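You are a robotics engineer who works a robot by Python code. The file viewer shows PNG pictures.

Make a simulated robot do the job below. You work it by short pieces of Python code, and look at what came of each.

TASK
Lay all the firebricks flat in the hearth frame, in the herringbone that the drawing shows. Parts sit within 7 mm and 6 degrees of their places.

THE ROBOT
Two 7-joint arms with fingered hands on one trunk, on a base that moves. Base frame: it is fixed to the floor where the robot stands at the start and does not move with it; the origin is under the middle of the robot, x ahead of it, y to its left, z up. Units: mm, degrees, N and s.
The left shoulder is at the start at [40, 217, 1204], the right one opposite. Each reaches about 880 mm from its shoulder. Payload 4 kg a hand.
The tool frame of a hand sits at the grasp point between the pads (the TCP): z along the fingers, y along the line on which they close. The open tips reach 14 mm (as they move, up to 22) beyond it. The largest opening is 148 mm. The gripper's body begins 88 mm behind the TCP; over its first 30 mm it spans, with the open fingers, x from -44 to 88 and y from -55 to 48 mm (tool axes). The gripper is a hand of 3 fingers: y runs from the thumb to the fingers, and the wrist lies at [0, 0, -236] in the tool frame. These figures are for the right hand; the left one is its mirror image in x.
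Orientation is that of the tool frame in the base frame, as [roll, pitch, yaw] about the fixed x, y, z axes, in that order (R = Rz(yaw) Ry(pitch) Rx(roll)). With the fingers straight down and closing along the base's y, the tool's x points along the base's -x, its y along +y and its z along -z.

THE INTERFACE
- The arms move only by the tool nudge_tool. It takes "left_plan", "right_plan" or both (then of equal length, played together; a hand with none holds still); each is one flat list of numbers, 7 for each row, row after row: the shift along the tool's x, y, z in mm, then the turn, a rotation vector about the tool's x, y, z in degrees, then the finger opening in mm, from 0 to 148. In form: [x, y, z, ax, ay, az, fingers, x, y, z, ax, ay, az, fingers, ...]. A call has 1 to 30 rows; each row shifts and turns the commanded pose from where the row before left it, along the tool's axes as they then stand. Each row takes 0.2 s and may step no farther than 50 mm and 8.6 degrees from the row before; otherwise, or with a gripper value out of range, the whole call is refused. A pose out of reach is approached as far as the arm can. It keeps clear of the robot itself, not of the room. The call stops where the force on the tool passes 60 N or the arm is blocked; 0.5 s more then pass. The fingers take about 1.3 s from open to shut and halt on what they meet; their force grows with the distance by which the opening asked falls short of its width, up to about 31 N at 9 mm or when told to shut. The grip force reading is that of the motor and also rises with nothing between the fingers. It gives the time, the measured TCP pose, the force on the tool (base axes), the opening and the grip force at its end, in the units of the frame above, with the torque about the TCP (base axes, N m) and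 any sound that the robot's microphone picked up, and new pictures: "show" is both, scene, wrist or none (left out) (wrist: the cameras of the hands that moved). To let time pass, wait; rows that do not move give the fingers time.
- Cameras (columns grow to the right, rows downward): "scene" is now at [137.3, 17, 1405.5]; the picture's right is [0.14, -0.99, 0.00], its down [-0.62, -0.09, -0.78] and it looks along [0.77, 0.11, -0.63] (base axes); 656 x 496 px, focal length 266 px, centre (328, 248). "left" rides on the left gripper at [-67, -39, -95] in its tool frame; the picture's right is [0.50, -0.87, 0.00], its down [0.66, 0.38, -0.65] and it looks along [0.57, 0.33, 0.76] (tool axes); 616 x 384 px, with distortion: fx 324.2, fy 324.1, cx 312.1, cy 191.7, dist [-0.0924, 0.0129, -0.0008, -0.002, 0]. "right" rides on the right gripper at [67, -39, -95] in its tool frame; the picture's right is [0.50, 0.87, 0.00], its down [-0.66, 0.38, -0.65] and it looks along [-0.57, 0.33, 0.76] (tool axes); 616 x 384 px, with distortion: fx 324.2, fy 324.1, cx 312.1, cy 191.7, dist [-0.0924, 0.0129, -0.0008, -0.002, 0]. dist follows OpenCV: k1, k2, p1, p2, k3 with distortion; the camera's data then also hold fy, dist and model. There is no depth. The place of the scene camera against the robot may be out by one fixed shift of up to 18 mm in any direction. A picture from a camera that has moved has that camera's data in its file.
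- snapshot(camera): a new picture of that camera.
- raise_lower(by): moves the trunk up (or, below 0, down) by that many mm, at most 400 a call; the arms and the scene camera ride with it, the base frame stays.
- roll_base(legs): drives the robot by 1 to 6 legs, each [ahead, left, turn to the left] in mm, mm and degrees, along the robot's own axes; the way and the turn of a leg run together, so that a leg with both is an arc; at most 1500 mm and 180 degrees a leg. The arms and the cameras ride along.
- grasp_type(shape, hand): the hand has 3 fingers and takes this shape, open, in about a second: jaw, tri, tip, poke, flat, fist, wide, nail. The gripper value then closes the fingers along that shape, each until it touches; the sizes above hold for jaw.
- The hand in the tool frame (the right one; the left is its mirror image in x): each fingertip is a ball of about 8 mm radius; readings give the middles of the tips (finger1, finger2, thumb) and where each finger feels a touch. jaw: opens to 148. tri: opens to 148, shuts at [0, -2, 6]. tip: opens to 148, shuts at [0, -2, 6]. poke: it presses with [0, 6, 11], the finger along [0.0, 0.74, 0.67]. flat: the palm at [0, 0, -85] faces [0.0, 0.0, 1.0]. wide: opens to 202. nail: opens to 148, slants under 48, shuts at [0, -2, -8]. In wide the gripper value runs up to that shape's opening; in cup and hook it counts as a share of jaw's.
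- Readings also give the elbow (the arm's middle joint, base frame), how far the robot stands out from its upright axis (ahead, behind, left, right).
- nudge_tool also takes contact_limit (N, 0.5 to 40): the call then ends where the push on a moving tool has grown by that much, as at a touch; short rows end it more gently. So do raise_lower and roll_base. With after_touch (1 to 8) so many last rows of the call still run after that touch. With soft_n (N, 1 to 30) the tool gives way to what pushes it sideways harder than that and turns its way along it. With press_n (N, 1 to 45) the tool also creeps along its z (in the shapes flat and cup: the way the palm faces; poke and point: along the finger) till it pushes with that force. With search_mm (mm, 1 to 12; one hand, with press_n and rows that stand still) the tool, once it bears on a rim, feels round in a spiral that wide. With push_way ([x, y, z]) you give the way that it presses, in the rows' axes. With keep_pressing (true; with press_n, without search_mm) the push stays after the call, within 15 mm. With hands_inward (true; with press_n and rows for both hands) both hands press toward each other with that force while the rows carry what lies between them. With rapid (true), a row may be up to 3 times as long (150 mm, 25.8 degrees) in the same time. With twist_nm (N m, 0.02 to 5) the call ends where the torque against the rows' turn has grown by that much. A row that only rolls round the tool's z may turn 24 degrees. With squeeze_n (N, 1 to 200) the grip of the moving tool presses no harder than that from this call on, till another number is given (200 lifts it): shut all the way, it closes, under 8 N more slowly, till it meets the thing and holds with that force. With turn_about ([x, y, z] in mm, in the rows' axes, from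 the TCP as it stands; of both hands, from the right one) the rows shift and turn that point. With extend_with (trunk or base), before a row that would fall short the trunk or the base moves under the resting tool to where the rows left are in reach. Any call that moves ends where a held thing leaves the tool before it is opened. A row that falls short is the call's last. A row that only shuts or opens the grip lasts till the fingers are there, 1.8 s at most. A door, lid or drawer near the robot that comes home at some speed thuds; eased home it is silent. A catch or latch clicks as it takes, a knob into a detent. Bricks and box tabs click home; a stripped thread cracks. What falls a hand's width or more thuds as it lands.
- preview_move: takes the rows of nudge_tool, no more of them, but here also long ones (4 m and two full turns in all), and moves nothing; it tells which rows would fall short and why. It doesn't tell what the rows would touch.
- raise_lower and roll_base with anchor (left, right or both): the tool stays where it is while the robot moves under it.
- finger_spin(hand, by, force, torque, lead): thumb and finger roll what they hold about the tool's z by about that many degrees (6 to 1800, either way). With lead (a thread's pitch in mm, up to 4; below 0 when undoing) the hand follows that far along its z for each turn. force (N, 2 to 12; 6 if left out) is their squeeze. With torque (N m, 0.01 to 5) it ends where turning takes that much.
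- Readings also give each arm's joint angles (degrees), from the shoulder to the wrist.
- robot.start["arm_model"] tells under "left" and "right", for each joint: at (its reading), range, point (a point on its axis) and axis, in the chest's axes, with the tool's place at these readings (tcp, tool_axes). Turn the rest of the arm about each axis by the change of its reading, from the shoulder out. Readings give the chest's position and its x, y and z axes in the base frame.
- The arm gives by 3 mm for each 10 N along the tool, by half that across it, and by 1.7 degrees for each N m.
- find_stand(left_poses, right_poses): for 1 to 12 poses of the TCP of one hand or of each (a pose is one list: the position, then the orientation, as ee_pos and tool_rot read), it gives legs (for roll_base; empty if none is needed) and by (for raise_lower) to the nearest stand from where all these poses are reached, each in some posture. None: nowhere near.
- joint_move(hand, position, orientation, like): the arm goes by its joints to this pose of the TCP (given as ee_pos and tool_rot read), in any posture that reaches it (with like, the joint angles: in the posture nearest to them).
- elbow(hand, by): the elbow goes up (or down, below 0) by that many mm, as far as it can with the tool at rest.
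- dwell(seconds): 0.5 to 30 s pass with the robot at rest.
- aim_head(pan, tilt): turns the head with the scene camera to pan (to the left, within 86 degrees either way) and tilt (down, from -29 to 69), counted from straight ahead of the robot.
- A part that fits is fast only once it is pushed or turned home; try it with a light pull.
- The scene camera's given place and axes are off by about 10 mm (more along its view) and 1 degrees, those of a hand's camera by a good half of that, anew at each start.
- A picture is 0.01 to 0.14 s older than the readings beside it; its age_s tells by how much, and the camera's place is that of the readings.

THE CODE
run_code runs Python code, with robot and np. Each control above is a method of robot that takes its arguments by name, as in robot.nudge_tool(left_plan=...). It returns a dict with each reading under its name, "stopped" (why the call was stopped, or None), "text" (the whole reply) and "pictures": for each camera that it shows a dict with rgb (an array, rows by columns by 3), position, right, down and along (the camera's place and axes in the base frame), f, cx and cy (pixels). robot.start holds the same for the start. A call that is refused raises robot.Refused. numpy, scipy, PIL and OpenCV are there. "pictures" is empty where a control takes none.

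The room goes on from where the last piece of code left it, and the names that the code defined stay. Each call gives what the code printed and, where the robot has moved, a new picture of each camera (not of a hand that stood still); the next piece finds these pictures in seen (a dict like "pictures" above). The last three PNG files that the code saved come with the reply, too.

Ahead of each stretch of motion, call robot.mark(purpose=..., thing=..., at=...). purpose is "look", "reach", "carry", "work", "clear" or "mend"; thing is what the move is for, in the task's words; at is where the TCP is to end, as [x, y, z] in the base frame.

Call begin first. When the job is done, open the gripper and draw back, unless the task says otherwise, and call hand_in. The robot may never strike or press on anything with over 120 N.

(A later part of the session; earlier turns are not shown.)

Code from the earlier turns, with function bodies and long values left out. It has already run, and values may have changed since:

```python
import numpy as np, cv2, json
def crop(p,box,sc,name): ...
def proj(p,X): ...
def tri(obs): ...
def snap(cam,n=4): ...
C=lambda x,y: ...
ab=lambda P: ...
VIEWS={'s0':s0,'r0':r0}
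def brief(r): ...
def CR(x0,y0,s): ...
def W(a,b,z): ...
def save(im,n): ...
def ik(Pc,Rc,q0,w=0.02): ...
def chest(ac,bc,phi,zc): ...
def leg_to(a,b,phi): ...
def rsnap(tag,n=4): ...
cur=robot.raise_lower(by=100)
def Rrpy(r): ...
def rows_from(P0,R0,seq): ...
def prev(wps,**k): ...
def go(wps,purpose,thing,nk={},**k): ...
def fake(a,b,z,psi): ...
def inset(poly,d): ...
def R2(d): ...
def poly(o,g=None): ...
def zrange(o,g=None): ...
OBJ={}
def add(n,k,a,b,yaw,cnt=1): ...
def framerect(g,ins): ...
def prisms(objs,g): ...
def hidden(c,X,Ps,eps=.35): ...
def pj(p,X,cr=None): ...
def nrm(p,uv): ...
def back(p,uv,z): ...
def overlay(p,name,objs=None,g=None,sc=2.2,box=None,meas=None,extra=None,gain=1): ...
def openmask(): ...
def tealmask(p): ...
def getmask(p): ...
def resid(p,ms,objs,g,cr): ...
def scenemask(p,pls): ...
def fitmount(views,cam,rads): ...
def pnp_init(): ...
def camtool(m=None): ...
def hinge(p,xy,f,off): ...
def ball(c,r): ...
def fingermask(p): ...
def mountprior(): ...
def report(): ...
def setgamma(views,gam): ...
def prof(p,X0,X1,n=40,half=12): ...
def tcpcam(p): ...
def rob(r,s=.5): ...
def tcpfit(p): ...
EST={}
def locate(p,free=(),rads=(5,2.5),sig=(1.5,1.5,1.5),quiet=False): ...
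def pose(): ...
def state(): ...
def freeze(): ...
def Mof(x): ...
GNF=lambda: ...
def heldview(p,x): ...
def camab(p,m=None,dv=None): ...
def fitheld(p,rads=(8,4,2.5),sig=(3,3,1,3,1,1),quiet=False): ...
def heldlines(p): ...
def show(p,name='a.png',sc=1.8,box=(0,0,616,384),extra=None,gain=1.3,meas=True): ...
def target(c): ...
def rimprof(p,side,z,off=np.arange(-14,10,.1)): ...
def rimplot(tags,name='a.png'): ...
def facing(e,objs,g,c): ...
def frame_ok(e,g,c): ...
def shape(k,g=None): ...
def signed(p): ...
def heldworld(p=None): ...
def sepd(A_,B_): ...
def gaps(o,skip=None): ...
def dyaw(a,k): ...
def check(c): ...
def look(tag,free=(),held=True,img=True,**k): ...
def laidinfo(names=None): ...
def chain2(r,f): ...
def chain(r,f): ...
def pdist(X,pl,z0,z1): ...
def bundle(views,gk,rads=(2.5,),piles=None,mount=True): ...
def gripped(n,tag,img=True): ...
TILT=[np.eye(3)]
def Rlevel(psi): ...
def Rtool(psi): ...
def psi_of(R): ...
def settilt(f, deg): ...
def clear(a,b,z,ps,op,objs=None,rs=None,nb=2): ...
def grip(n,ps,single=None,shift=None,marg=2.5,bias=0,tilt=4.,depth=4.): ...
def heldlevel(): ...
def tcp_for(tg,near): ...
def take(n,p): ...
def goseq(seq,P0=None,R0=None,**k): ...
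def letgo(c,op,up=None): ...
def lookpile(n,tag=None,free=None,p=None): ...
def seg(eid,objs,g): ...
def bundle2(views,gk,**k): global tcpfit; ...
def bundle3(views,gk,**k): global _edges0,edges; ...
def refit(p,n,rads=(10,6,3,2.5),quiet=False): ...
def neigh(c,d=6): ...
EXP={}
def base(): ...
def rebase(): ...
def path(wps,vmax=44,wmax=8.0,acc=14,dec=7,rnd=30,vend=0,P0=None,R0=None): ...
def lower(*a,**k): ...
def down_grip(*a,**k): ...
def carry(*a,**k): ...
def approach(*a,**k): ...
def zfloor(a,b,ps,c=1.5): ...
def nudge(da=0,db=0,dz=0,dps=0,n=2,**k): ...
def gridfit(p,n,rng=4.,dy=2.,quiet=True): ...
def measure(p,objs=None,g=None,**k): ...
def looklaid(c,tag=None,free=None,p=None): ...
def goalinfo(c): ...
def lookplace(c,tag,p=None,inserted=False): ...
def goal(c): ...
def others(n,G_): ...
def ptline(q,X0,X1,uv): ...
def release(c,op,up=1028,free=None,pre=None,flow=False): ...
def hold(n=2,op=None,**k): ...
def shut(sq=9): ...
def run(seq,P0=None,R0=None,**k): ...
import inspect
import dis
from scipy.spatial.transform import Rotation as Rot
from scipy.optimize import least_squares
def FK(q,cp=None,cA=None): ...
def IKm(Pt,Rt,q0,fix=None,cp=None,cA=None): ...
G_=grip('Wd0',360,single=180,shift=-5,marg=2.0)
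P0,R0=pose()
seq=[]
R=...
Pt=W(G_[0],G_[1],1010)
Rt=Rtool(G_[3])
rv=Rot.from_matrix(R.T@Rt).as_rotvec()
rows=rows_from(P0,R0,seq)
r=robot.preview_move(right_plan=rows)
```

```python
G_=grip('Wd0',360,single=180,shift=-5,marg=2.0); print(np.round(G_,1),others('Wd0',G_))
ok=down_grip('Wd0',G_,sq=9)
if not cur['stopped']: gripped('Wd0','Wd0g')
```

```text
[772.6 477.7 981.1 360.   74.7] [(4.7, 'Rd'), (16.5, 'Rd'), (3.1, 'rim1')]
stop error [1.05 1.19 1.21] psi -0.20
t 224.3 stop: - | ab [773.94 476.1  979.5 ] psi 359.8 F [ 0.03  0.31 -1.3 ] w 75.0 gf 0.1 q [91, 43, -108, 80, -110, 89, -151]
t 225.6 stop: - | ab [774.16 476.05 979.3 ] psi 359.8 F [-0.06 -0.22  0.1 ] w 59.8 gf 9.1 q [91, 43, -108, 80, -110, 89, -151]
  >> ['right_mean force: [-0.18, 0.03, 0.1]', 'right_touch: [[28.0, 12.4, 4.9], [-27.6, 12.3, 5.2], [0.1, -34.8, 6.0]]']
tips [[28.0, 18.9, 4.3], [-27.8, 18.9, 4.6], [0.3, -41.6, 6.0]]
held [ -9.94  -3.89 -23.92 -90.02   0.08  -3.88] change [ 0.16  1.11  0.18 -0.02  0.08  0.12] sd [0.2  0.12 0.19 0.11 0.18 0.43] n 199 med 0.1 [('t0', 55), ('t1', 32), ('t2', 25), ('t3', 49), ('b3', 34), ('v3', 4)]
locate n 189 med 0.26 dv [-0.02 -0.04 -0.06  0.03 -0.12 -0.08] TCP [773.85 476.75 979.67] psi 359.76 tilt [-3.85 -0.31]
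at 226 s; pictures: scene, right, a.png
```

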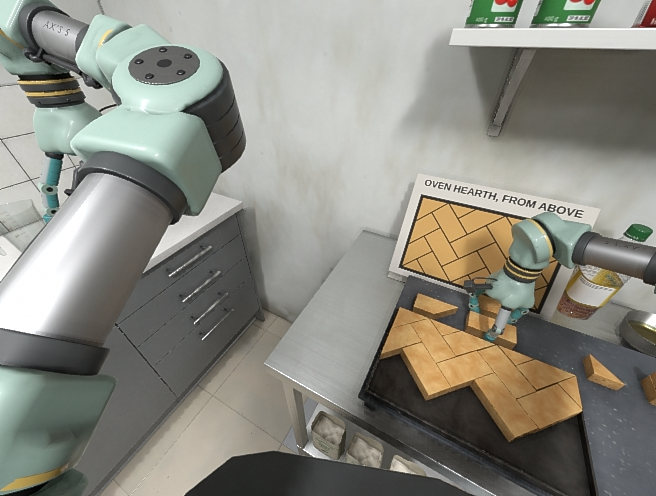

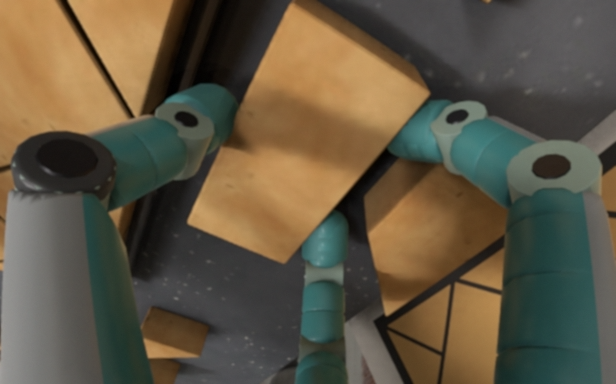

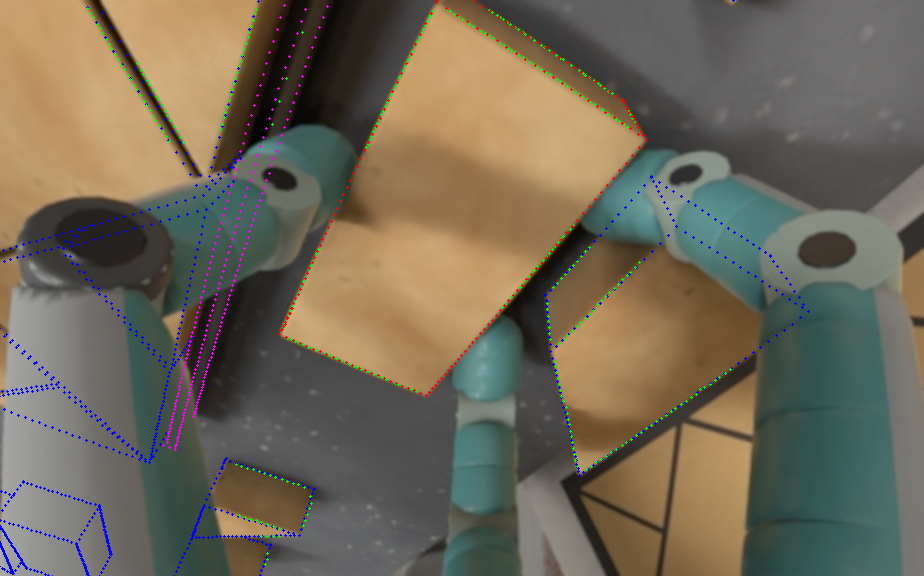

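```python
p=carry('W4',(-4,0),225,zc=1045)
```

```text
stop error [ 1.3  -0.97 -0.76] psi -0.25
t 231.0 stop: - | ab [ 546.18  504.43 1014.3 ] psi 225.1 F [-0.07  0.8  -3.2 ] w 59.3 gf 8.8 q [77, 52, -87, 139, -139, 109, 27]
  >> ['right_touch: [[26.8, 13.4, 4.2], [-25.6, 13.0, 5.1], [0.3, -36.4, 7.0]]']
held [ -9.83  -3.84 -24.11 -89.59   1.64  -3.38] change [ 0.1   0.05 -0.19  0.43  1.56  0.49] sd [0.26 0.19 0.26 0.12 0.25 0.56] n 200 med 0.26 [('t0', 54), ('t1', 32), ('t2', 23), ('t3', 51), ('b3', 35), ('v3', 5)]
locate n 84 med 0.1 dv [-0.01 -0.01  0.03 -0.2  -0.49  0.02] TCP [ 546.33  504.99 1014.67] psi 225.18 tilt [2.6  2.93]
    W3 [625.22 517.34 -44.43] shift [ 0.    0.01 -0.  ] pts 7
    W2 [ 590.32  586.78 -134.77] shift [ 0.39 -0.39 -0.14] pts 13
    W6 [ 590.99  447.22 -135.27] shift [ 0.18  0.3  -0.04] pts 45
piece-goal da -3.4 db -1.2 dyaw 0.52 | bottom 30.0 over floor | tilt [-1.37  0.62] gaps {'W3': 4.6, 'W2': 4.6, 'W6': 3.2, 'near': 0.9}
W3 vs nominal 1.8 1.6 0.56 vs goal 0.3 0.2 {'W1': 0.9, 'Ta': 0.8, 'W5': 1.1, 'W2': 0.5, 'W6': 0.7}
W2 vs nominal 2.2 0.3 0.22 vs goal 0.4 -0.6 {'Tf': 2.2, 'W1': 0.2, 'W3': 0.5}
W6 vs nominal 2.9 2.2 -0.28 vs goal 1.0 0.4 {'W5': 0.6, 'W3': 0.7, 'W7': 0.9}
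at 231 s; pictures: scene, right, a.png
```

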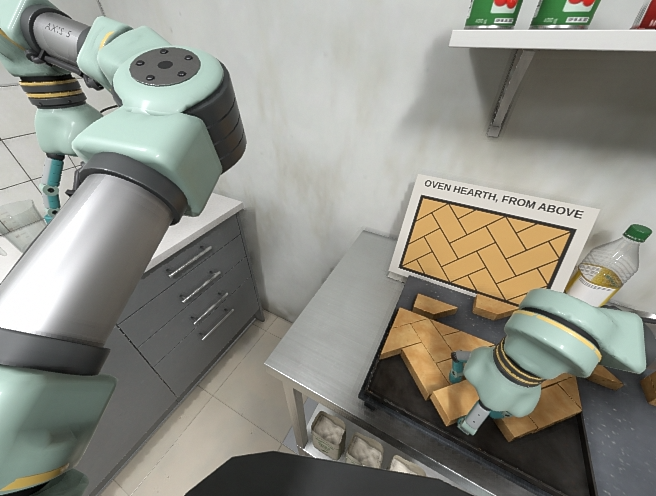

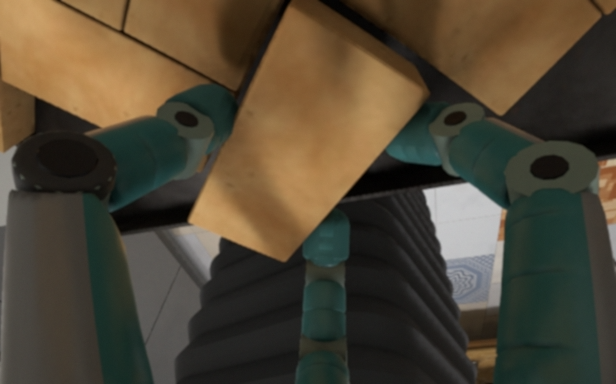

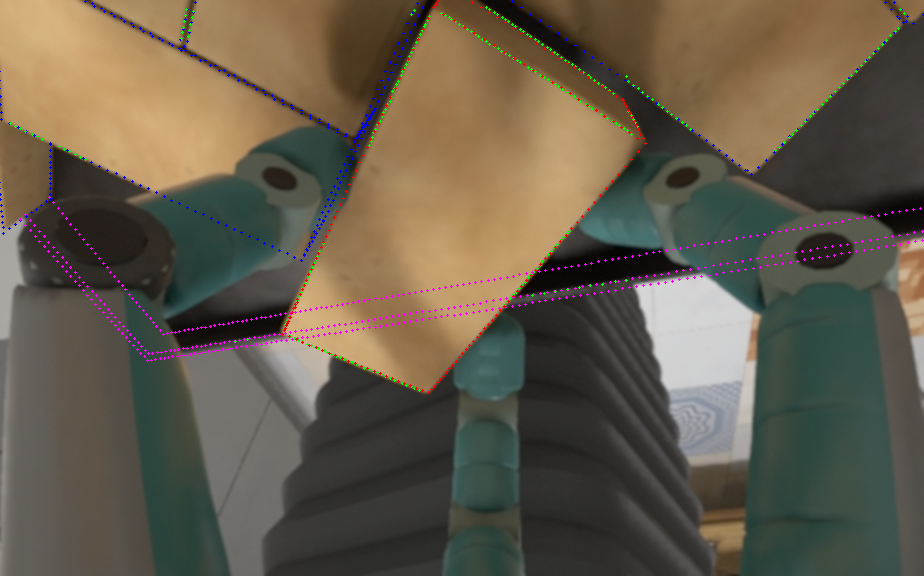

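```python
lower('W4',np.array([-3,0.]))
```

```text
stop error [ 0.72 -1.19 -0.3 ] psi 0.15
end [549.57 506.32] 998.6999999999964 in 1007.1681004205012 drop 14.0
t 232.7 stop: - | ab [549.45 505.86 999.1 ] psi 224.7 F [ 0.87  0.7  -3.6 ] w 59.3 gf 8.8 q [75, 52, -88, 138, -142, 107, 28]
  >> ['right_touch: [[27.5, 13.0, 4.6], [-24.7, 12.6, 4.8], [-0.3, -35.5, 5.5]]']
held [ -9.8   -4.   -24.29 -89.65   1.5   -3.42] change [ 0.03 -0.16 -0.18 -0.06 -0.14 -0.03] sd [0.16 0.16 0.21 0.12 0.21 0.33] n 159 med 0.15 [('t0', 54), ('t1', 32), ('t2', 23), ('t3', 50)]
locate n 62 med 0.08 dv [-0.01  0.    0.01 -0.3  -0.22 -0.29] TCP [549.37 505.99 999.15] psi 224.71 tilt [2.98 3.06]
    W3 [625.06 517.17 -44.39] shift [-0.17 -0.17  0.04] pts 10
    W2 [ 590.46  586.64 -134.77] shift [ 0.13 -0.13 -0.  ] pts 6
    W6 [ 590.97  447.2  -135.29] shift [-0.02 -0.02 -0.03] pts 22
piece-goal da -0.3 db -0.1 dyaw -0.02 | bottom 14.4 over floor | tilt [-1.61  0.4 ] gaps {'W3': 1.3, 'W2': 1.4, 'W6': 2.0, 'near': 4.2}
W3 vs nominal 1.6 1.4 0.60 vs goal 0.1 0.0 {'W1': 1.2, 'Ta': 1.0, 'W5': 1.1, 'W2': 0.3, 'W6': 0.5}
W2 vs nominal 2.4 0.2 0.22 vs goal 0.5 -0.8 {'Tf': 2.2, 'W1': 0.0, 'W3': 0.3}
W6 vs nominal 2.9 2.1 -0.31 vs goal 1.0 0.4 {'W5': 0.6, 'W3': 0.5, 'W7': 0.9}
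at 233 s; pictures: scene, right, a.png
```

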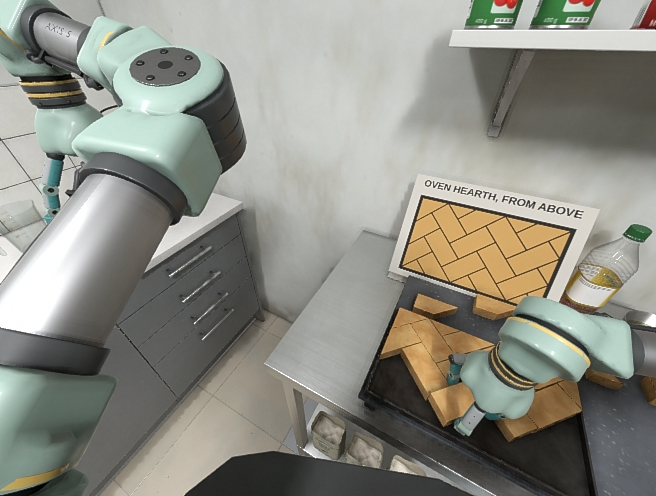

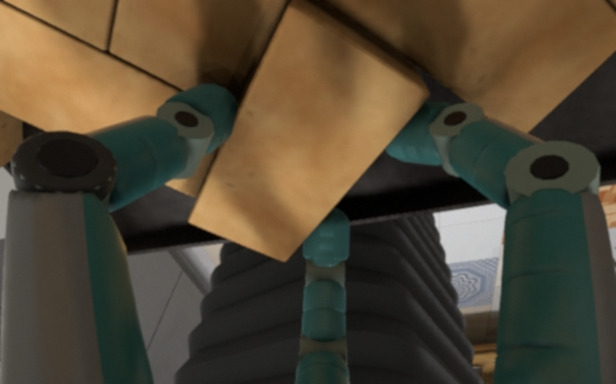

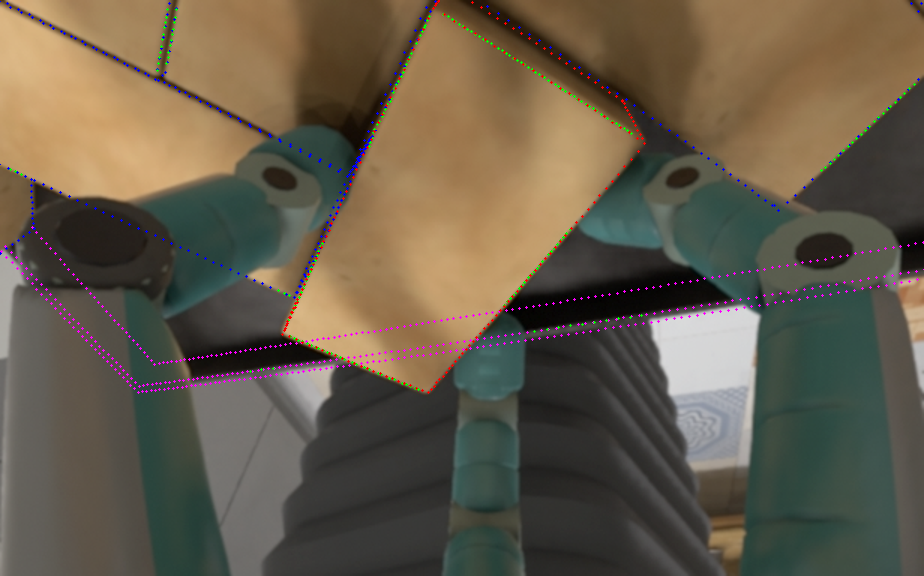

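```python
print(clear(549.4,506,999.1,224.7,76))
release('W4',76,free=['W2','W3','W6'])
```

```text
[[(0.9, 'W6'), (42.5, 'W7')], [(10.3, 'rim3'), (51.6, 'W2')], [(2.0, 'W3'), (2.8, 'W2')]]
t 233.9 stop: - | ab [548.34 504.39 999.2 ] psi 224.7 F [ 0.33  0.38 -0.2 ] w 75.4 gf 0.0 q [75, 52, -88, 138, -142, 107, 28]
  >> ['right_mean force: [-0.05, -0.17, -0.91]']
t 235.8 stop: - | ab [ 548.75  508.58 1028.8 ] psi 224.8 F [ 0.77  0.68 -0.3 ] w 75.9 gf 0.1 q [79, 52, -86, 139, -137, 110, 27]
grid W4 [ 0.72 -0.04 -0.37  0.  ] 126
grid W2 [ 0.66 -0.02  0.64  0.  ] 90
grid W3 [ 0.7   0.31 -0.02 -0.5 ] 45
grid W6 [ 0.75 -0.35 -0.02 -0.5 ] 43
locate n 179 med 0.13 dv [-0.   -0.01 -0.01  0.12 -0.47  0.43] TCP [ 549.75  508.06 1029.41] psi 224.75 tilt [2.85 2.72]
    W2 [ 590.24  587.21 -134.68] shift [-0.1  -0.25 -0.01] pts 32
    W3 [625.35 517.13 -44.92] shift [0. 0. 0.] pts 0
    W6 [ 590.57  447.14 -135.73] shift [0.23 0.04 0.14] pts 35
    W4 [555.97 517.28 135.09] shift [ 0.33  0.35 -0.07] pts 60
W3 vs nominal 1.9 1.3 0.07 vs goal 0.4 -0.0 {'W1': 1.0, 'Ta': 1.2, 'W5': 1.0, 'W2': 1.1, 'W6': 0.8, 'W4': 0.9}
W2 vs nominal 2.2 0.7 0.31 vs goal 0.3 -0.2 {'Tf': 2.0, 'W1': 0.6, 'W3': 1.1, 'W4': 0.6}
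W6 vs nominal 2.5 2.1 -0.74 vs goal 0.6 0.3 {'W5': 0.5, 'W3': 0.8, 'W7': 1.2, 'W4': 1.0}
W4 vs nominal 3.2 1.5 0.08 vs goal 0.9 0.2 {'W3': 0.9, 'W2': 0.6, 'W6': 1.0, 'near': 5.4}
at 236 s; pictures: scene, right, a.png
```

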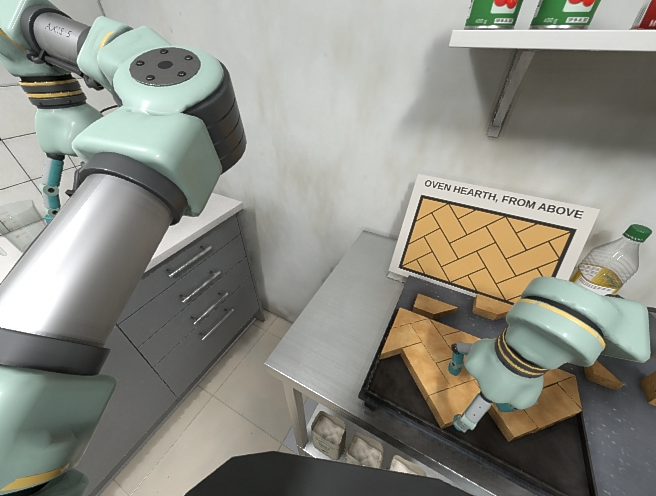

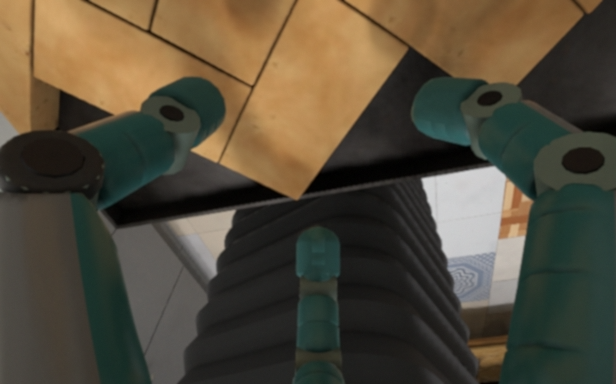

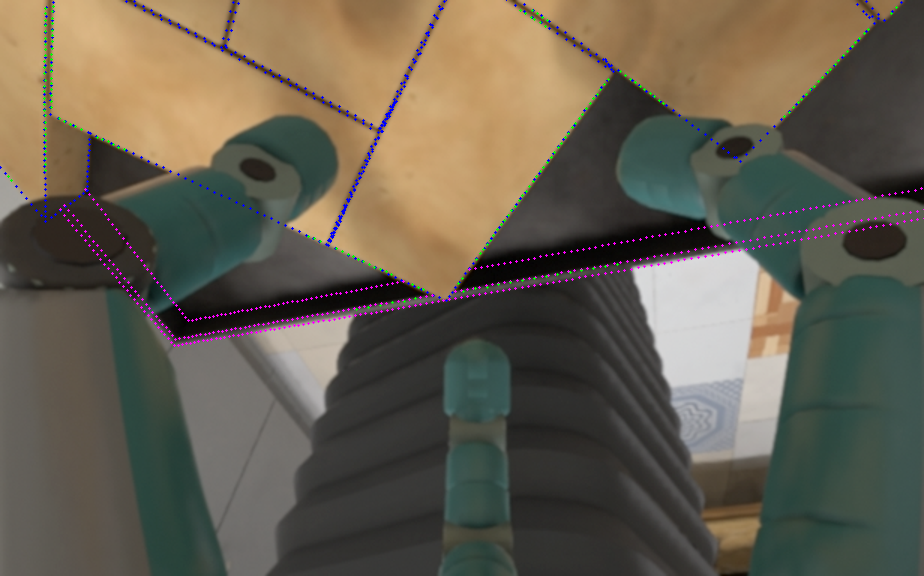

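```python
from PIL import Image, ImageDraw
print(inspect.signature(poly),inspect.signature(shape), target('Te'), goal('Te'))
def plan(name='plan.png',extra=None,box=(470,900,20,720),sc=1.6):
    a0,a1,b0,b1=box
    im=Image.new('RGB',(int((b1-b0)*sc),int((a1-a0)*sc)),(255,255,255));d=ImageDraw.Draw(im)
    X=lambda q:((b1-q[1])*sc,(a1-q[0])*sc)
    for n,o in OBJ.items():
        P=poly(o);d.polygon([X(q) for q in P],outline=(0,0,0),fill=(230,180,110) if o.get('laid') else (200,200,120));d.text(X(P.mean(0)[:2]),n,fill=(0,0,0))
    for c in ['W8','Te','Tc','Td','s7','s8','s3','s4','s5']:
        if c in OBJ: continue
        P=poly(target(c));d.polygon([X(q) for q in P],outline=(255,0,0));d.text(X(P.mean(0)[:2]),c,fill=(255,0,0))
    fa,fb=605.8,498.1
    d.polygon([X((fa+sa*106.85,fb+sb*177.15)) for sa,sb in ((1,1),(1,-1),(-1,-1),(-1,1))],outline=(0,0,255))
    if extra:
        for (q,r_,col) in extra:
            x,y=X(q);d.ellipse([x-r_*sc,y-r_*sc,x+r_*sc,y+r_*sc],outline=col)
    im.save(name)
plan()
for k in ('R','W','t','s'):
    try: print(k,np.round(shape(k),1).tolist())
    except Exception as e: print(k,e)
print({n:o['k'] for n,o in OBJ.items()})
for c in ['W8','Te','Tc','Td','s7','s8','s3','s4','s5']: print(c,target(c))
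```

```text
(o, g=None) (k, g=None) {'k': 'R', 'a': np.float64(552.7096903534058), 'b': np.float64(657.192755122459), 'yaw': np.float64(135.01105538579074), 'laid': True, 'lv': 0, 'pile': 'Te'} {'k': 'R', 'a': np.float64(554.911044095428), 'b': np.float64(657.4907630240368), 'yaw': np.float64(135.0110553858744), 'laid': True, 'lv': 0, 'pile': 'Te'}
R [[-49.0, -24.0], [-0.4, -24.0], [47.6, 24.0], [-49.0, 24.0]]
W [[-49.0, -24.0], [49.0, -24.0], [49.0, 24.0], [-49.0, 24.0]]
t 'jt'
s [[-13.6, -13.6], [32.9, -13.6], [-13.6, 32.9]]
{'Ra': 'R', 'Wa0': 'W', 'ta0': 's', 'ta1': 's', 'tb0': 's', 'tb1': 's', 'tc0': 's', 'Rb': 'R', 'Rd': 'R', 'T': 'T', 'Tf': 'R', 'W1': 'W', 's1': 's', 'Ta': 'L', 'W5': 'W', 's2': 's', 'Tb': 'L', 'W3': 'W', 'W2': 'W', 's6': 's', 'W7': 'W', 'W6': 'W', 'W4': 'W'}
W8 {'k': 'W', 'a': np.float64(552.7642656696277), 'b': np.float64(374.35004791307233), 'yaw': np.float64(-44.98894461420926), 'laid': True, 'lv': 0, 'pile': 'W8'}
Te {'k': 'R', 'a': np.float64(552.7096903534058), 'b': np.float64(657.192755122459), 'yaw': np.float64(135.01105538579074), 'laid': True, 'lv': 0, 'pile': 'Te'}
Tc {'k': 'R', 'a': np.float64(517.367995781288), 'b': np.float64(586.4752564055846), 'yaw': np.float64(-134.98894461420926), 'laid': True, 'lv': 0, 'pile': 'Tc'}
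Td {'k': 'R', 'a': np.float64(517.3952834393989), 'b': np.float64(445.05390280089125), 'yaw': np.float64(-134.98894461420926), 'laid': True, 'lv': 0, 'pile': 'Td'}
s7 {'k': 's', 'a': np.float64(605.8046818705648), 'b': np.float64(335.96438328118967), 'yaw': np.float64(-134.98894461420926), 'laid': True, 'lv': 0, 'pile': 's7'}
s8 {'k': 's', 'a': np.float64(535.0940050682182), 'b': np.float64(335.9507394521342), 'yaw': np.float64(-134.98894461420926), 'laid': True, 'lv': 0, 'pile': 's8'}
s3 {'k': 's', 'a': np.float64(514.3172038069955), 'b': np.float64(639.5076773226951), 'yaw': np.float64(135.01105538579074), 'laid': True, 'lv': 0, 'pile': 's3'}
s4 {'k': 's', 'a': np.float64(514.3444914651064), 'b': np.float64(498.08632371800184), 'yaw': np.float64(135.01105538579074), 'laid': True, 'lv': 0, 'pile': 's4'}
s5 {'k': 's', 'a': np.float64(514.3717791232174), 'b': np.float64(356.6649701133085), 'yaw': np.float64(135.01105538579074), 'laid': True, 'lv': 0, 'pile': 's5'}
at 236 s; pictures: plan.png
```

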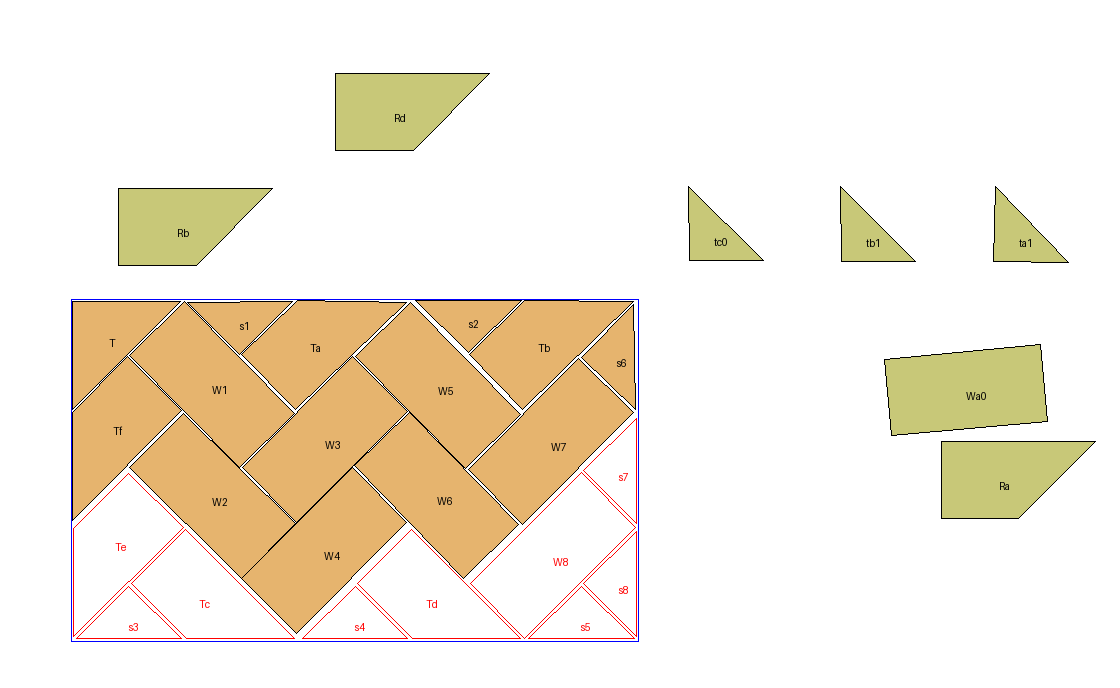

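```python
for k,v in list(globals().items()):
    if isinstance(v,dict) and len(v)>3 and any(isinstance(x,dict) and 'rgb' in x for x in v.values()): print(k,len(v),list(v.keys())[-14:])
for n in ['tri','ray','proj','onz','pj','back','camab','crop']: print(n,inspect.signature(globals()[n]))
ps_=snap('scene')
crop(ps_,(370,160,656,350),4,'b.png')
```

```text
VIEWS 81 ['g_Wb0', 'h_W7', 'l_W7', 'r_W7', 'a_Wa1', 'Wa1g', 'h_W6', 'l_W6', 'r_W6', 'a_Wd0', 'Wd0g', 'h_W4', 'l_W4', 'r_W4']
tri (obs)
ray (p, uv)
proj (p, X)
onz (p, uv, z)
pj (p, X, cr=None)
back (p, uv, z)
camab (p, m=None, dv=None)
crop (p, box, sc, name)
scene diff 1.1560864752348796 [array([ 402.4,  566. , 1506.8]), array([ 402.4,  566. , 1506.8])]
at 236 s; pictures: b.png
```

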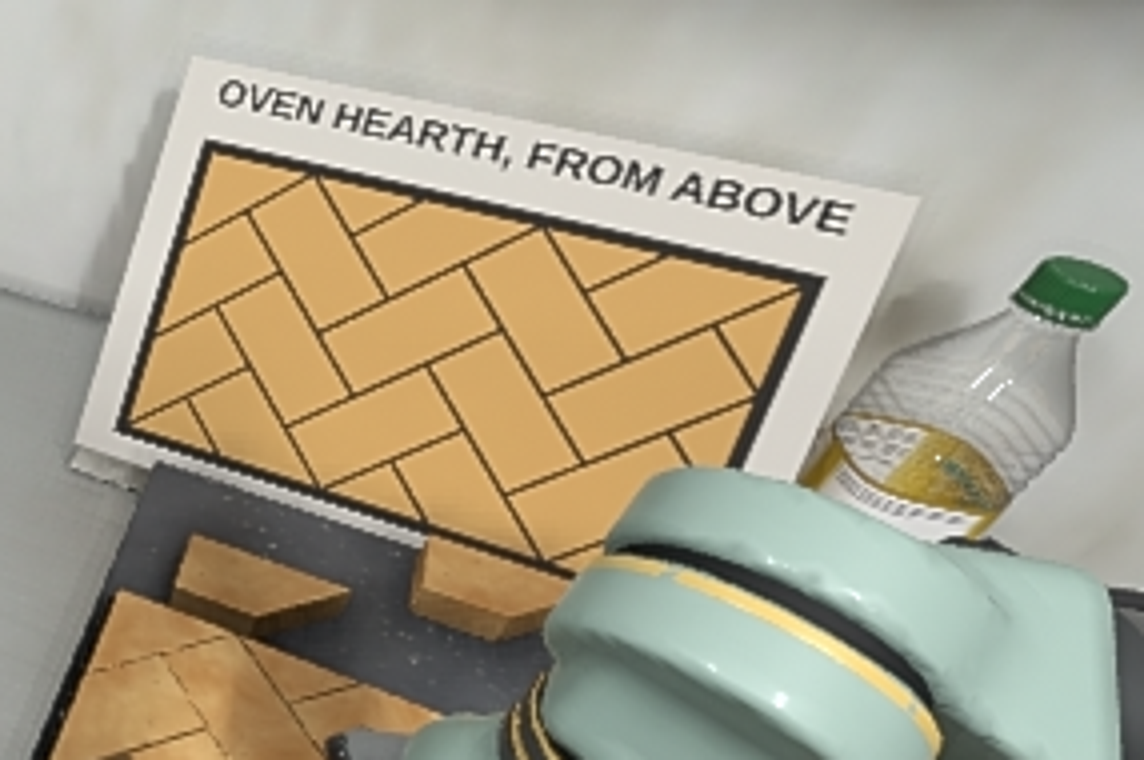

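```python
v1=VIEWS['a_Wd0'];v2=VIEWS['Wd0g']
X=tri([(v1,(371,290)),(v2,(377,321)),(ps_,(537,316))]);print(X)
X=X[0] if isinstance(X,tuple) else X
print(ab(X))
# rectangle fit: BL,BR,TL,TR
obs={'BL':(399,268),'BR':(537,316),'TL':(421.3,195),'TR':(576.5,229.3)}
abX=np.ravel(ab(X))
def f(x):
    a0,b0,z0,w,h,lean,yaw=x
    u=np.array([np.sin(yaw),np.cos(yaw),0]);n=np.array([np.cos(yaw),-np.sin(yaw),0]);up=n*np.sin(lean)+np.array([0,0,np.cos(lean)])
    BR=np.array([a0,b0,z0]);pts={'BR':BR,'BL':BR+u*w,'TR':BR+up*h,'TL':BR+u*w+up*h}
    r=[np.ravel(proj(ps_,W(*pts[k])))-obs[k] for k in obs]
    return np.r_[np.ravel(r),(BR-abX)*0.5]
s=least_squares(f,[*abX,300,180,0.3,0]);print(s.x[:5].round(1),np.degrees(s.x[5:]).round(1),s.fun.round(1))
```

```text
(array([941.6 , 183.53, 959.76]), [array([ 0.3, -2.6]), array([-0.1,  2.3]), array([ 0.2, -0. ])])
[[880.89 379.91 959.76]]
[881.2 380.2 960.  353.5 222.4] [28.9  0.4] [-0.5  0.4  0.1 -0.2  0.4 -0.4 -0.   0.4  0.2  0.1  0.1]
at 236 s; pictures: none, as the robot has not moved
```

```python
G_=grip('Rd',360,shift=-8.5); print(np.round(G_,1),others('Rd',G_),TILT)
approach('Rd',G_,zc=1040,free=['Rb'])
```

```text
[842.1 469.9 981.1 360.2  76. ] [(83.4, 'Rb'), (137.1, 'Rb'), (68.1, 'rim1')] [array([[ 1.  ,  0.  ,  0.  ],
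       [ 0.  ,  1.  , -0.07],
       [-0.  ,  0.07,  1.  ]])]
stop error [0.39 2.07 1.41] psi 0.04
t 241.6 stop: - | ab [ 841.98  467.29 1003.5 ] psi 359.9 F [-0.47 -1.13 -0.1 ] w 75.9 gf 0.1 q [91, 36, -107, 56, -106, 95, -170]
refit Rd [830.11 461.34 -89.98] shift [-0.06  0.02 -0.2 ] n 160 med 0.11 [('t0', 30), ('t1', 30), ('t2', 47), ('t3', 29), ('b3', 21), ('v3', 3)]
refit Rb [757.99 596.97 -89.9 ] shift [0. 0. 0.] n 0 med None []
locate n 167 med 0.11 dv [-0.02  0.01  0.01 -0.39 -0.21  0.51] TCP [ 841.49  467.72 1003.73] psi 359.96 tilt [-4.    0.24]
at 242 s; pictures: scene, right, a.png
```

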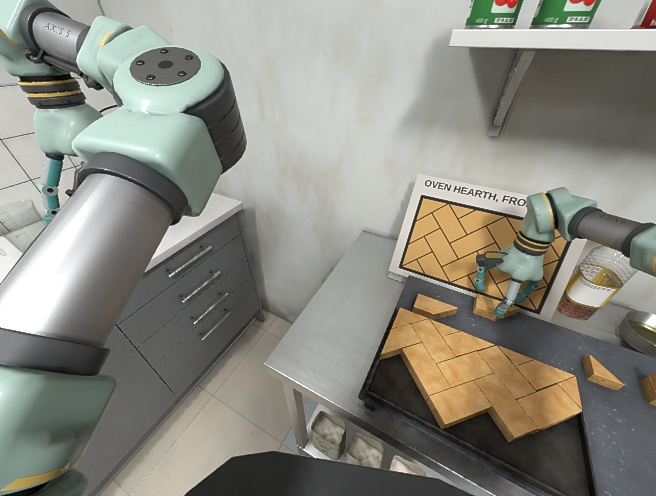

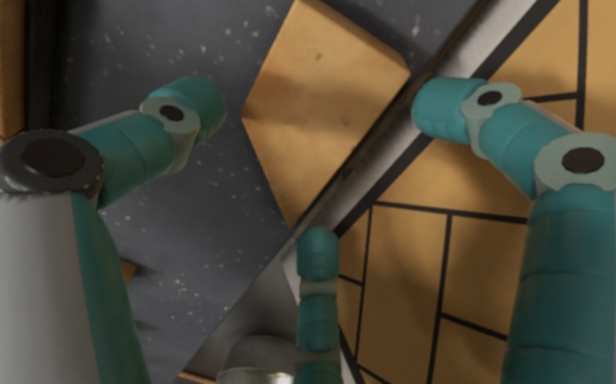

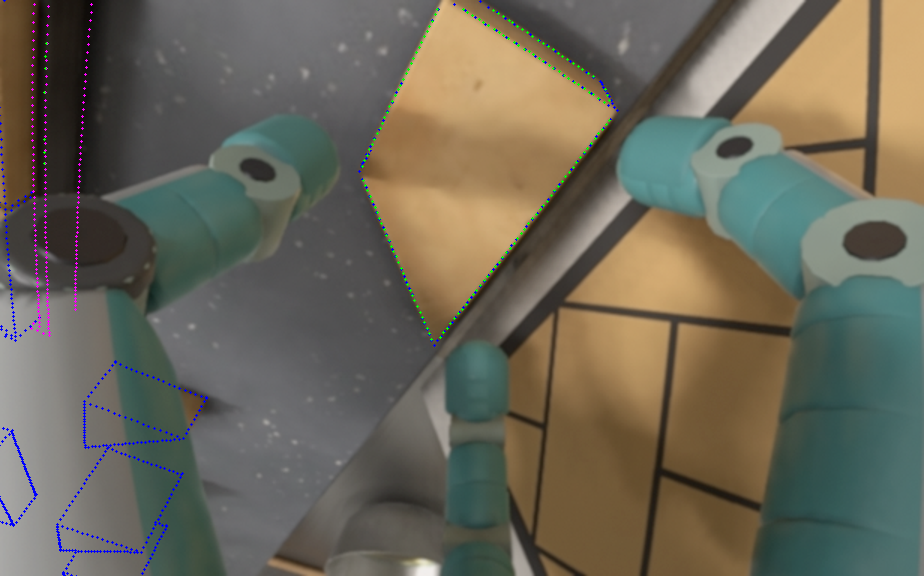

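```python
G_=grip('Rd',360,shift=-8.5); print(np.round(G_,1))
P0,R0=pose()
seq=[(W(G_[0],G_[1],z),Rtool(G_[3]),G_[4]) for z in (998,992,986,G_[2],G_[2]-2)]
r=robot.preview_move(right_plan=rows_from(P0,R0,seq));print(r['text'])
if r['text'].startswith('every row'):
    down_grip('Rd',G_,sq=9)
    if not cur['stopped']: gripped('Rd','Rdg')
```

```text
[842.  469.8 981.1 360.   76. ]
every row is in reach
right fingertips at the last pose, as now bent (base frame): [[953.0, 315.0, 972.0], [936.0, 237.0, 972.0], [878.0, 290.0, 977.0]]
stop error [-0.57 -2.15 -1.37] psi -0.27
t 243.1 stop: - | ab [843.15 469.9  980.7 ] psi 360.0 F [-0.22  0.06 -1.1 ] w 75.9 gf 0.0 q [88, 35, -106, 54, -106, 93, -170]
t 244.6 stop: - | ab [843.14 469.49 980.2 ] psi 360.0 F [ 0.36  0.69 -0.2 ] w 61.5 gf 8.8 q [88, 35, -106, 54, -106, 93, -170]
  >> ['right_mean force: [0.23, -0.09, 0.03]', 'right_touch: [[28.7, 13.3, 4.9], [-30.5, 13.2, 5.5], [0.1, -35.7, 5.9]]']
tips [[29.0, 19.5, 4.8], [-29.5, 18.9, 5.2], [-0.5, -41.5, 5.9]]
held [-10.08  -7.85 -24.43 -89.63   0.04  -4.02] change [ 0.18  0.65 -0.33  0.37  0.04 -0.02] sd [0.2  0.11 0.2  0.14 0.2  0.46] n 187 med 0.07 [('t0', 29), ('v0', 2), ('t1', 41), ('t2', 27), ('t3', 45), ('b3', 40), ('v3', 3)]
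locate n 0 med None dv [0. 0. 0. 0. 0. 0.] TCP [842.61 469.55 980.41] psi 0.03 tilt [-4.07 -0.21]
at 245 s; pictures: scene, right, a.png
```

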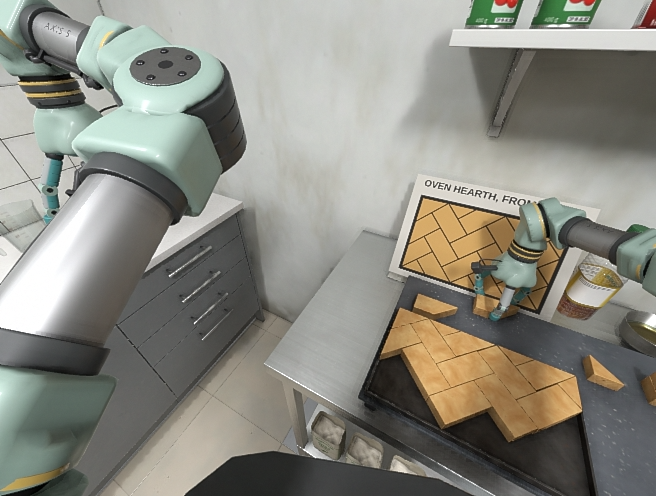

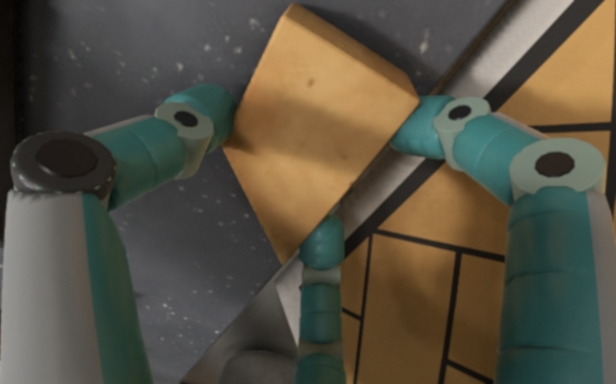

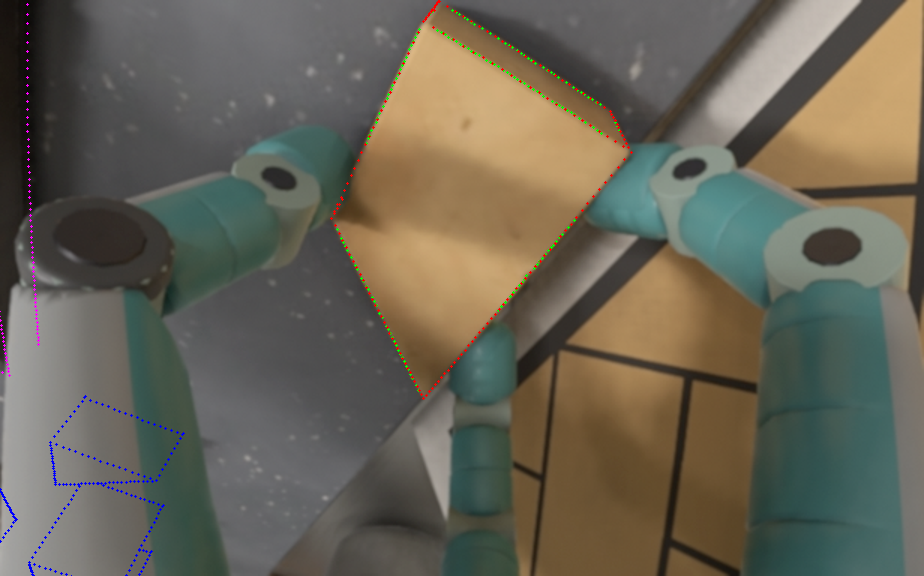

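```python
goalinfo('Te')
p=carry('Te',(-4,0),225,zc=1045)
```

```text
Te goal vs nominal 2.2 0.3 0.00 {'Tf': 2.0, 'W2': 1.4, 'near': 5.4, 'left': 1.1}
stop error [ 0.59 -0.29 -0.01] psi 0.05
t 250.6 stop: - | ab [ 546.68  643.43 1016.5 ] psi 225.1 F [-0.38 -0.6  -2.8 ] w 60.7 gf 9.2 q [79, 28, -88, 124, -140, 112, 34]
  >> ['right_touch: [[29.9, 11.4, 6.0], [-30.3, 12.2, 5.8], [0.2, -37.2, 6.3]]']
held [-10.88  -7.69 -24.96 -89.68   1.38  -4.22] change [-0.8   0.16 -0.54 -0.05  1.35 -0.2 ] sd [0.24 0.15 0.22 0.16 0.27 0.57] n 183 med 0.19 [('t0', 29), ('v0', 2), ('t1', 41), ('t2', 28), ('t3', 41), ('b3', 39), ('v3', 3)]
locate n 53 med 0.21 dv [-0.01 -0.02  0.02  0.46 -0.27 -0.09] TCP [ 547.9   643.13 1015.75] psi 225.09 tilt [2.6  2.57]
    Tf [625.31 658.09 135.24] shift [0.02 0.02 0.01] pts 4
    W2 [ 590.23  587.21 -134.83] shift [-0.    0.   -0.15] pts 34
piece-goal da -3.7 db -0.1 dyaw 0.36 | bottom 30.2 over floor | tilt [-0.6   1.39] gaps {'Tf': 4.5, 'W2': 4.0, 'near': 1.6, 'left': 1.1}
Tf vs nominal 1.9 0.9 0.22 vs goal 0.5 0.3 {'T': 0.9, 'W1': 1.2, 'W2': 2.0, 'left': 0.4}
W2 vs nominal 2.2 0.7 0.15 vs goal 0.3 -0.2 {'Tf': 2.0, 'W1': 0.6, 'W3': 1.3, 'W4': 0.7}
at 251 s; pictures: scene, right, a.png
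```

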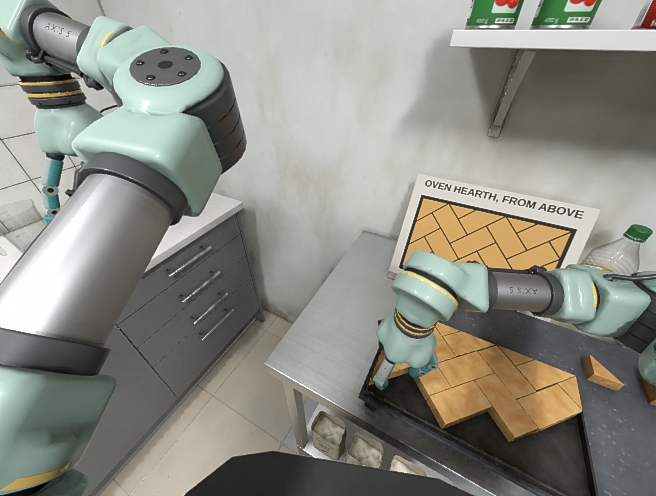

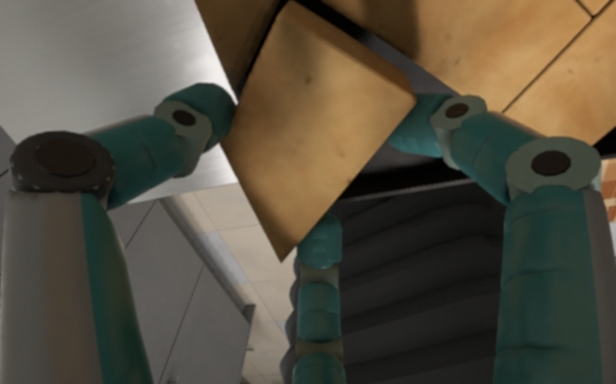

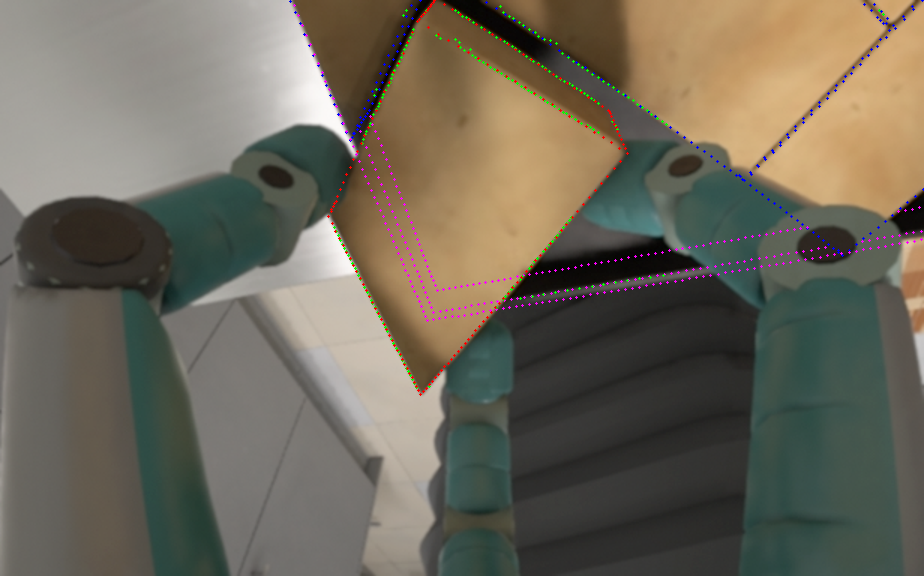

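```python
lower('Te',np.array([-3.5,-0.5]),push=(0.0,-0.6))
```

```text
stop error [-0.16 -0.51  0.29] psi 0.45
end [551.38 642.56] 999.4999999999966 in 1007.9429869172554 drop 14.1
t 252.1 stop: - | ab [550.32 642.69 998.9 ] psi 224.6 F [ 0.39  0.09 -1.7 ] w 60.7 gf 9.0 q [77, 28, -89, 123, -142, 111, 34]
  >> ['right_touch: [[30.3, 12.1, 6.2], [-29.5, 12.7, 6.1], [-0.6, -37.1, 6.3]]']
held [-10.82  -7.84 -25.04 -89.62   1.2   -4.26] change [ 0.06 -0.15 -0.07  0.06 -0.18 -0.04] sd [0.18 0.24 0.19 0.2  0.33 0.35] n 135 med 0.16 [('t0', 29), ('t1', 39), ('t2', 28), ('t3', 39)]
locate n 44 med 0.07 dv [ 0.   -0.02 -0.    0.17  0.03 -0.47] TCP [550.96 643.   998.94] psi 224.58 tilt [3.02 2.84]
    Tf [625.31 658.2  135.19] shift [-0.    0.11 -0.05] pts 20
    W2 [ 590.38  587.07 -134.74] shift [ 0.14 -0.14  0.1 ] pts 9
piece-goal da -0.4 db -0.1 dyaw -0.10 | bottom 13.4 over floor | tilt [-0.83  1.  ] gaps {'Tf': 2.5, 'W2': 1.9, 'near': 5.0, 'left': 1.1}
Tf vs nominal 1.9 1.0 0.18 vs goal 0.5 0.4 {'T': 0.9, 'W1': 1.3, 'W2': 2.1, 'left': 0.3}
W2 vs nominal 2.3 0.6 0.25 vs goal 0.4 -0.4 {'Tf': 2.1, 'W1': 0.4, 'W3': 1.0, 'W4': 0.6}
at 252 s; pictures: scene, right, a.png
```

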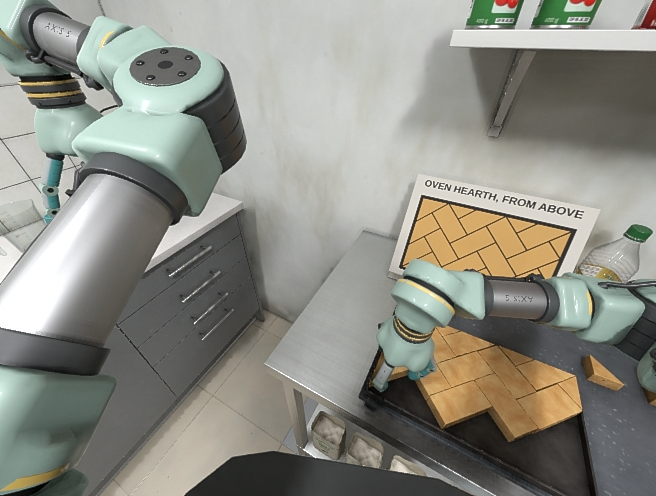

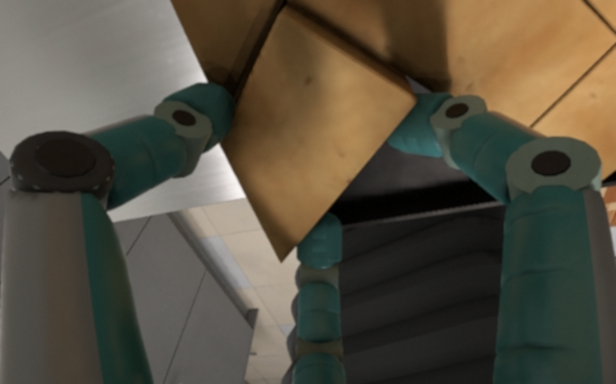

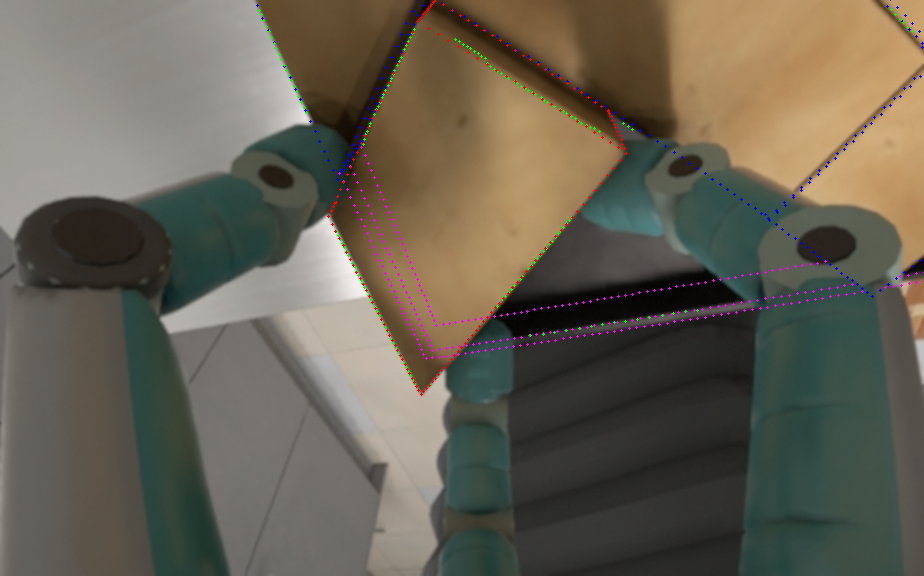

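```python
for dz in (0,-1.5,-3):
  for op in (61,72,76): print(dz,op,clear(551.0,642.5,998.9+dz,224.6,op))
```

```text
0 61 [[(3.0, 'W2'), (30.9, 'W4')], [(15.0, 'rim3'), (20.1, 'rim2')], [(1.3, 'Tf'), (13.9, 'rim2')]]
0 72 [[(-0.8, 'W2'), (29.3, 'W4')], [(11.7, 'rim3'), (18.8, 'rim2')], [(1.7, 'Tf'), (13.6, 'rim2')]]
0 76 [[(-1.9, 'W2'), (28.7, 'W4')], [(10.7, 'rim3'), (18.3, 'rim2')], [(1.8, 'Tf'), (13.7, 'rim2')]]
-1.5 61 [[(2.0, 'W2'), (30.1, 'W4')], [(13.9, 'rim3'), (19.2, 'rim2')], [(-0.2, 'Tf'), (12.5, 'rim2')]]
-1.5 72 [[(-1.7, 'W2'), (28.7, 'W4')], [(10.4, 'rim3'), (17.9, 'rim2')], [(0.2, 'Tf'), (12.2, 'rim2')]]
-1.5 76 [[(-3.1, 'W2'), (28.0, 'W4')], [(9.4, 'rim3'), (17.4, 'rim2')], [(0.3, 'Tf'), (12.2, 'rim2')]]
-3 61 [[(1.2, 'W2'), (29.4, 'W4')], [(12.9, 'rim3'), (18.3, 'rim2')], [(-1.7, 'Tf'), (11.0, 'rim2')]]
-3 72 [[(-2.5, 'W2'), (28.0, 'W4')], [(9.2, 'rim3'), (17.0, 'rim2')], [(-1.3, 'Tf'), (10.7, 'rim2')]]
-3 76 [[(-4.0, 'W2'), (27.4, 'W4')], [(8.1, 'rim3'), (16.5, 'rim2')], [(-1.2, 'Tf'), (10.7, 'rim2')]]
at 252 s; pictures: none, as the robot has not moved
```

```python
release('Te',69,pre=(0.5,-0.5,-0.3),free=['Tf','W2'])
```

```text
t 253.5 stop: - | ab [552.25 642.29 998.  ] psi 224.6 F [-0.03  0.61 -0.1 ] w 69.5 gf 0.0 q [77, 28, -89, 123, -142, 110, 34]
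t 254.9 stop: - | ab [ 550.27  641.04 1028.9 ] psi 224.6 F [ 0.   0.  -0.3] w 69.3 gf 0.0 q [81, 28, -87, 124, -139, 113, 34]
grid Te [ 0.56 -1.36  0.62  0.5 ] 116
grid Tf [ 0.4  -2.    1.96  0.5 ] 36
grid W2 [ 0.73 -0.02  0.64  0.  ] 46
locate n 148 med 0.24 dv [-0.01 -0.05  0.01  0.75 -0.4  -0.23] TCP [ 551.11  641.23 1028.78] psi 224.66 tilt [3.06 2.82]
    Tf [623.54 660.56 135.51] shift [ 0.11  0.28 -0.13] pts 29
    W2 [ 590.75  587.31 -134.81] shift [ 0.41 -0.41  0.03] pts 12
    Te [553.38 657.85 135.49] shift [-0.21  0.49 -0.15] pts 83
Tf vs nominal 0.1 3.4 0.49 vs goal -1.2 2.8 {'T': 0.2, 'W1': 4.1, 'W2': 2.1, 'Te': 3.1, 'left': -2.1}
W2 vs nominal 2.7 0.8 0.18 vs goal 0.8 -0.1 {'Tf': 2.1, 'W1': 0.3, 'W3': 1.0, 'W4': 1.1, 'Te': 3.1}
Te vs nominal 0.7 0.7 0.48 vs goal -1.5 0.1 {'Tf': 3.1, 'W2': 3.1, 'near': 3.7, 'left': 0.6}
at 255 s; pictures: scene, right, a.png
```

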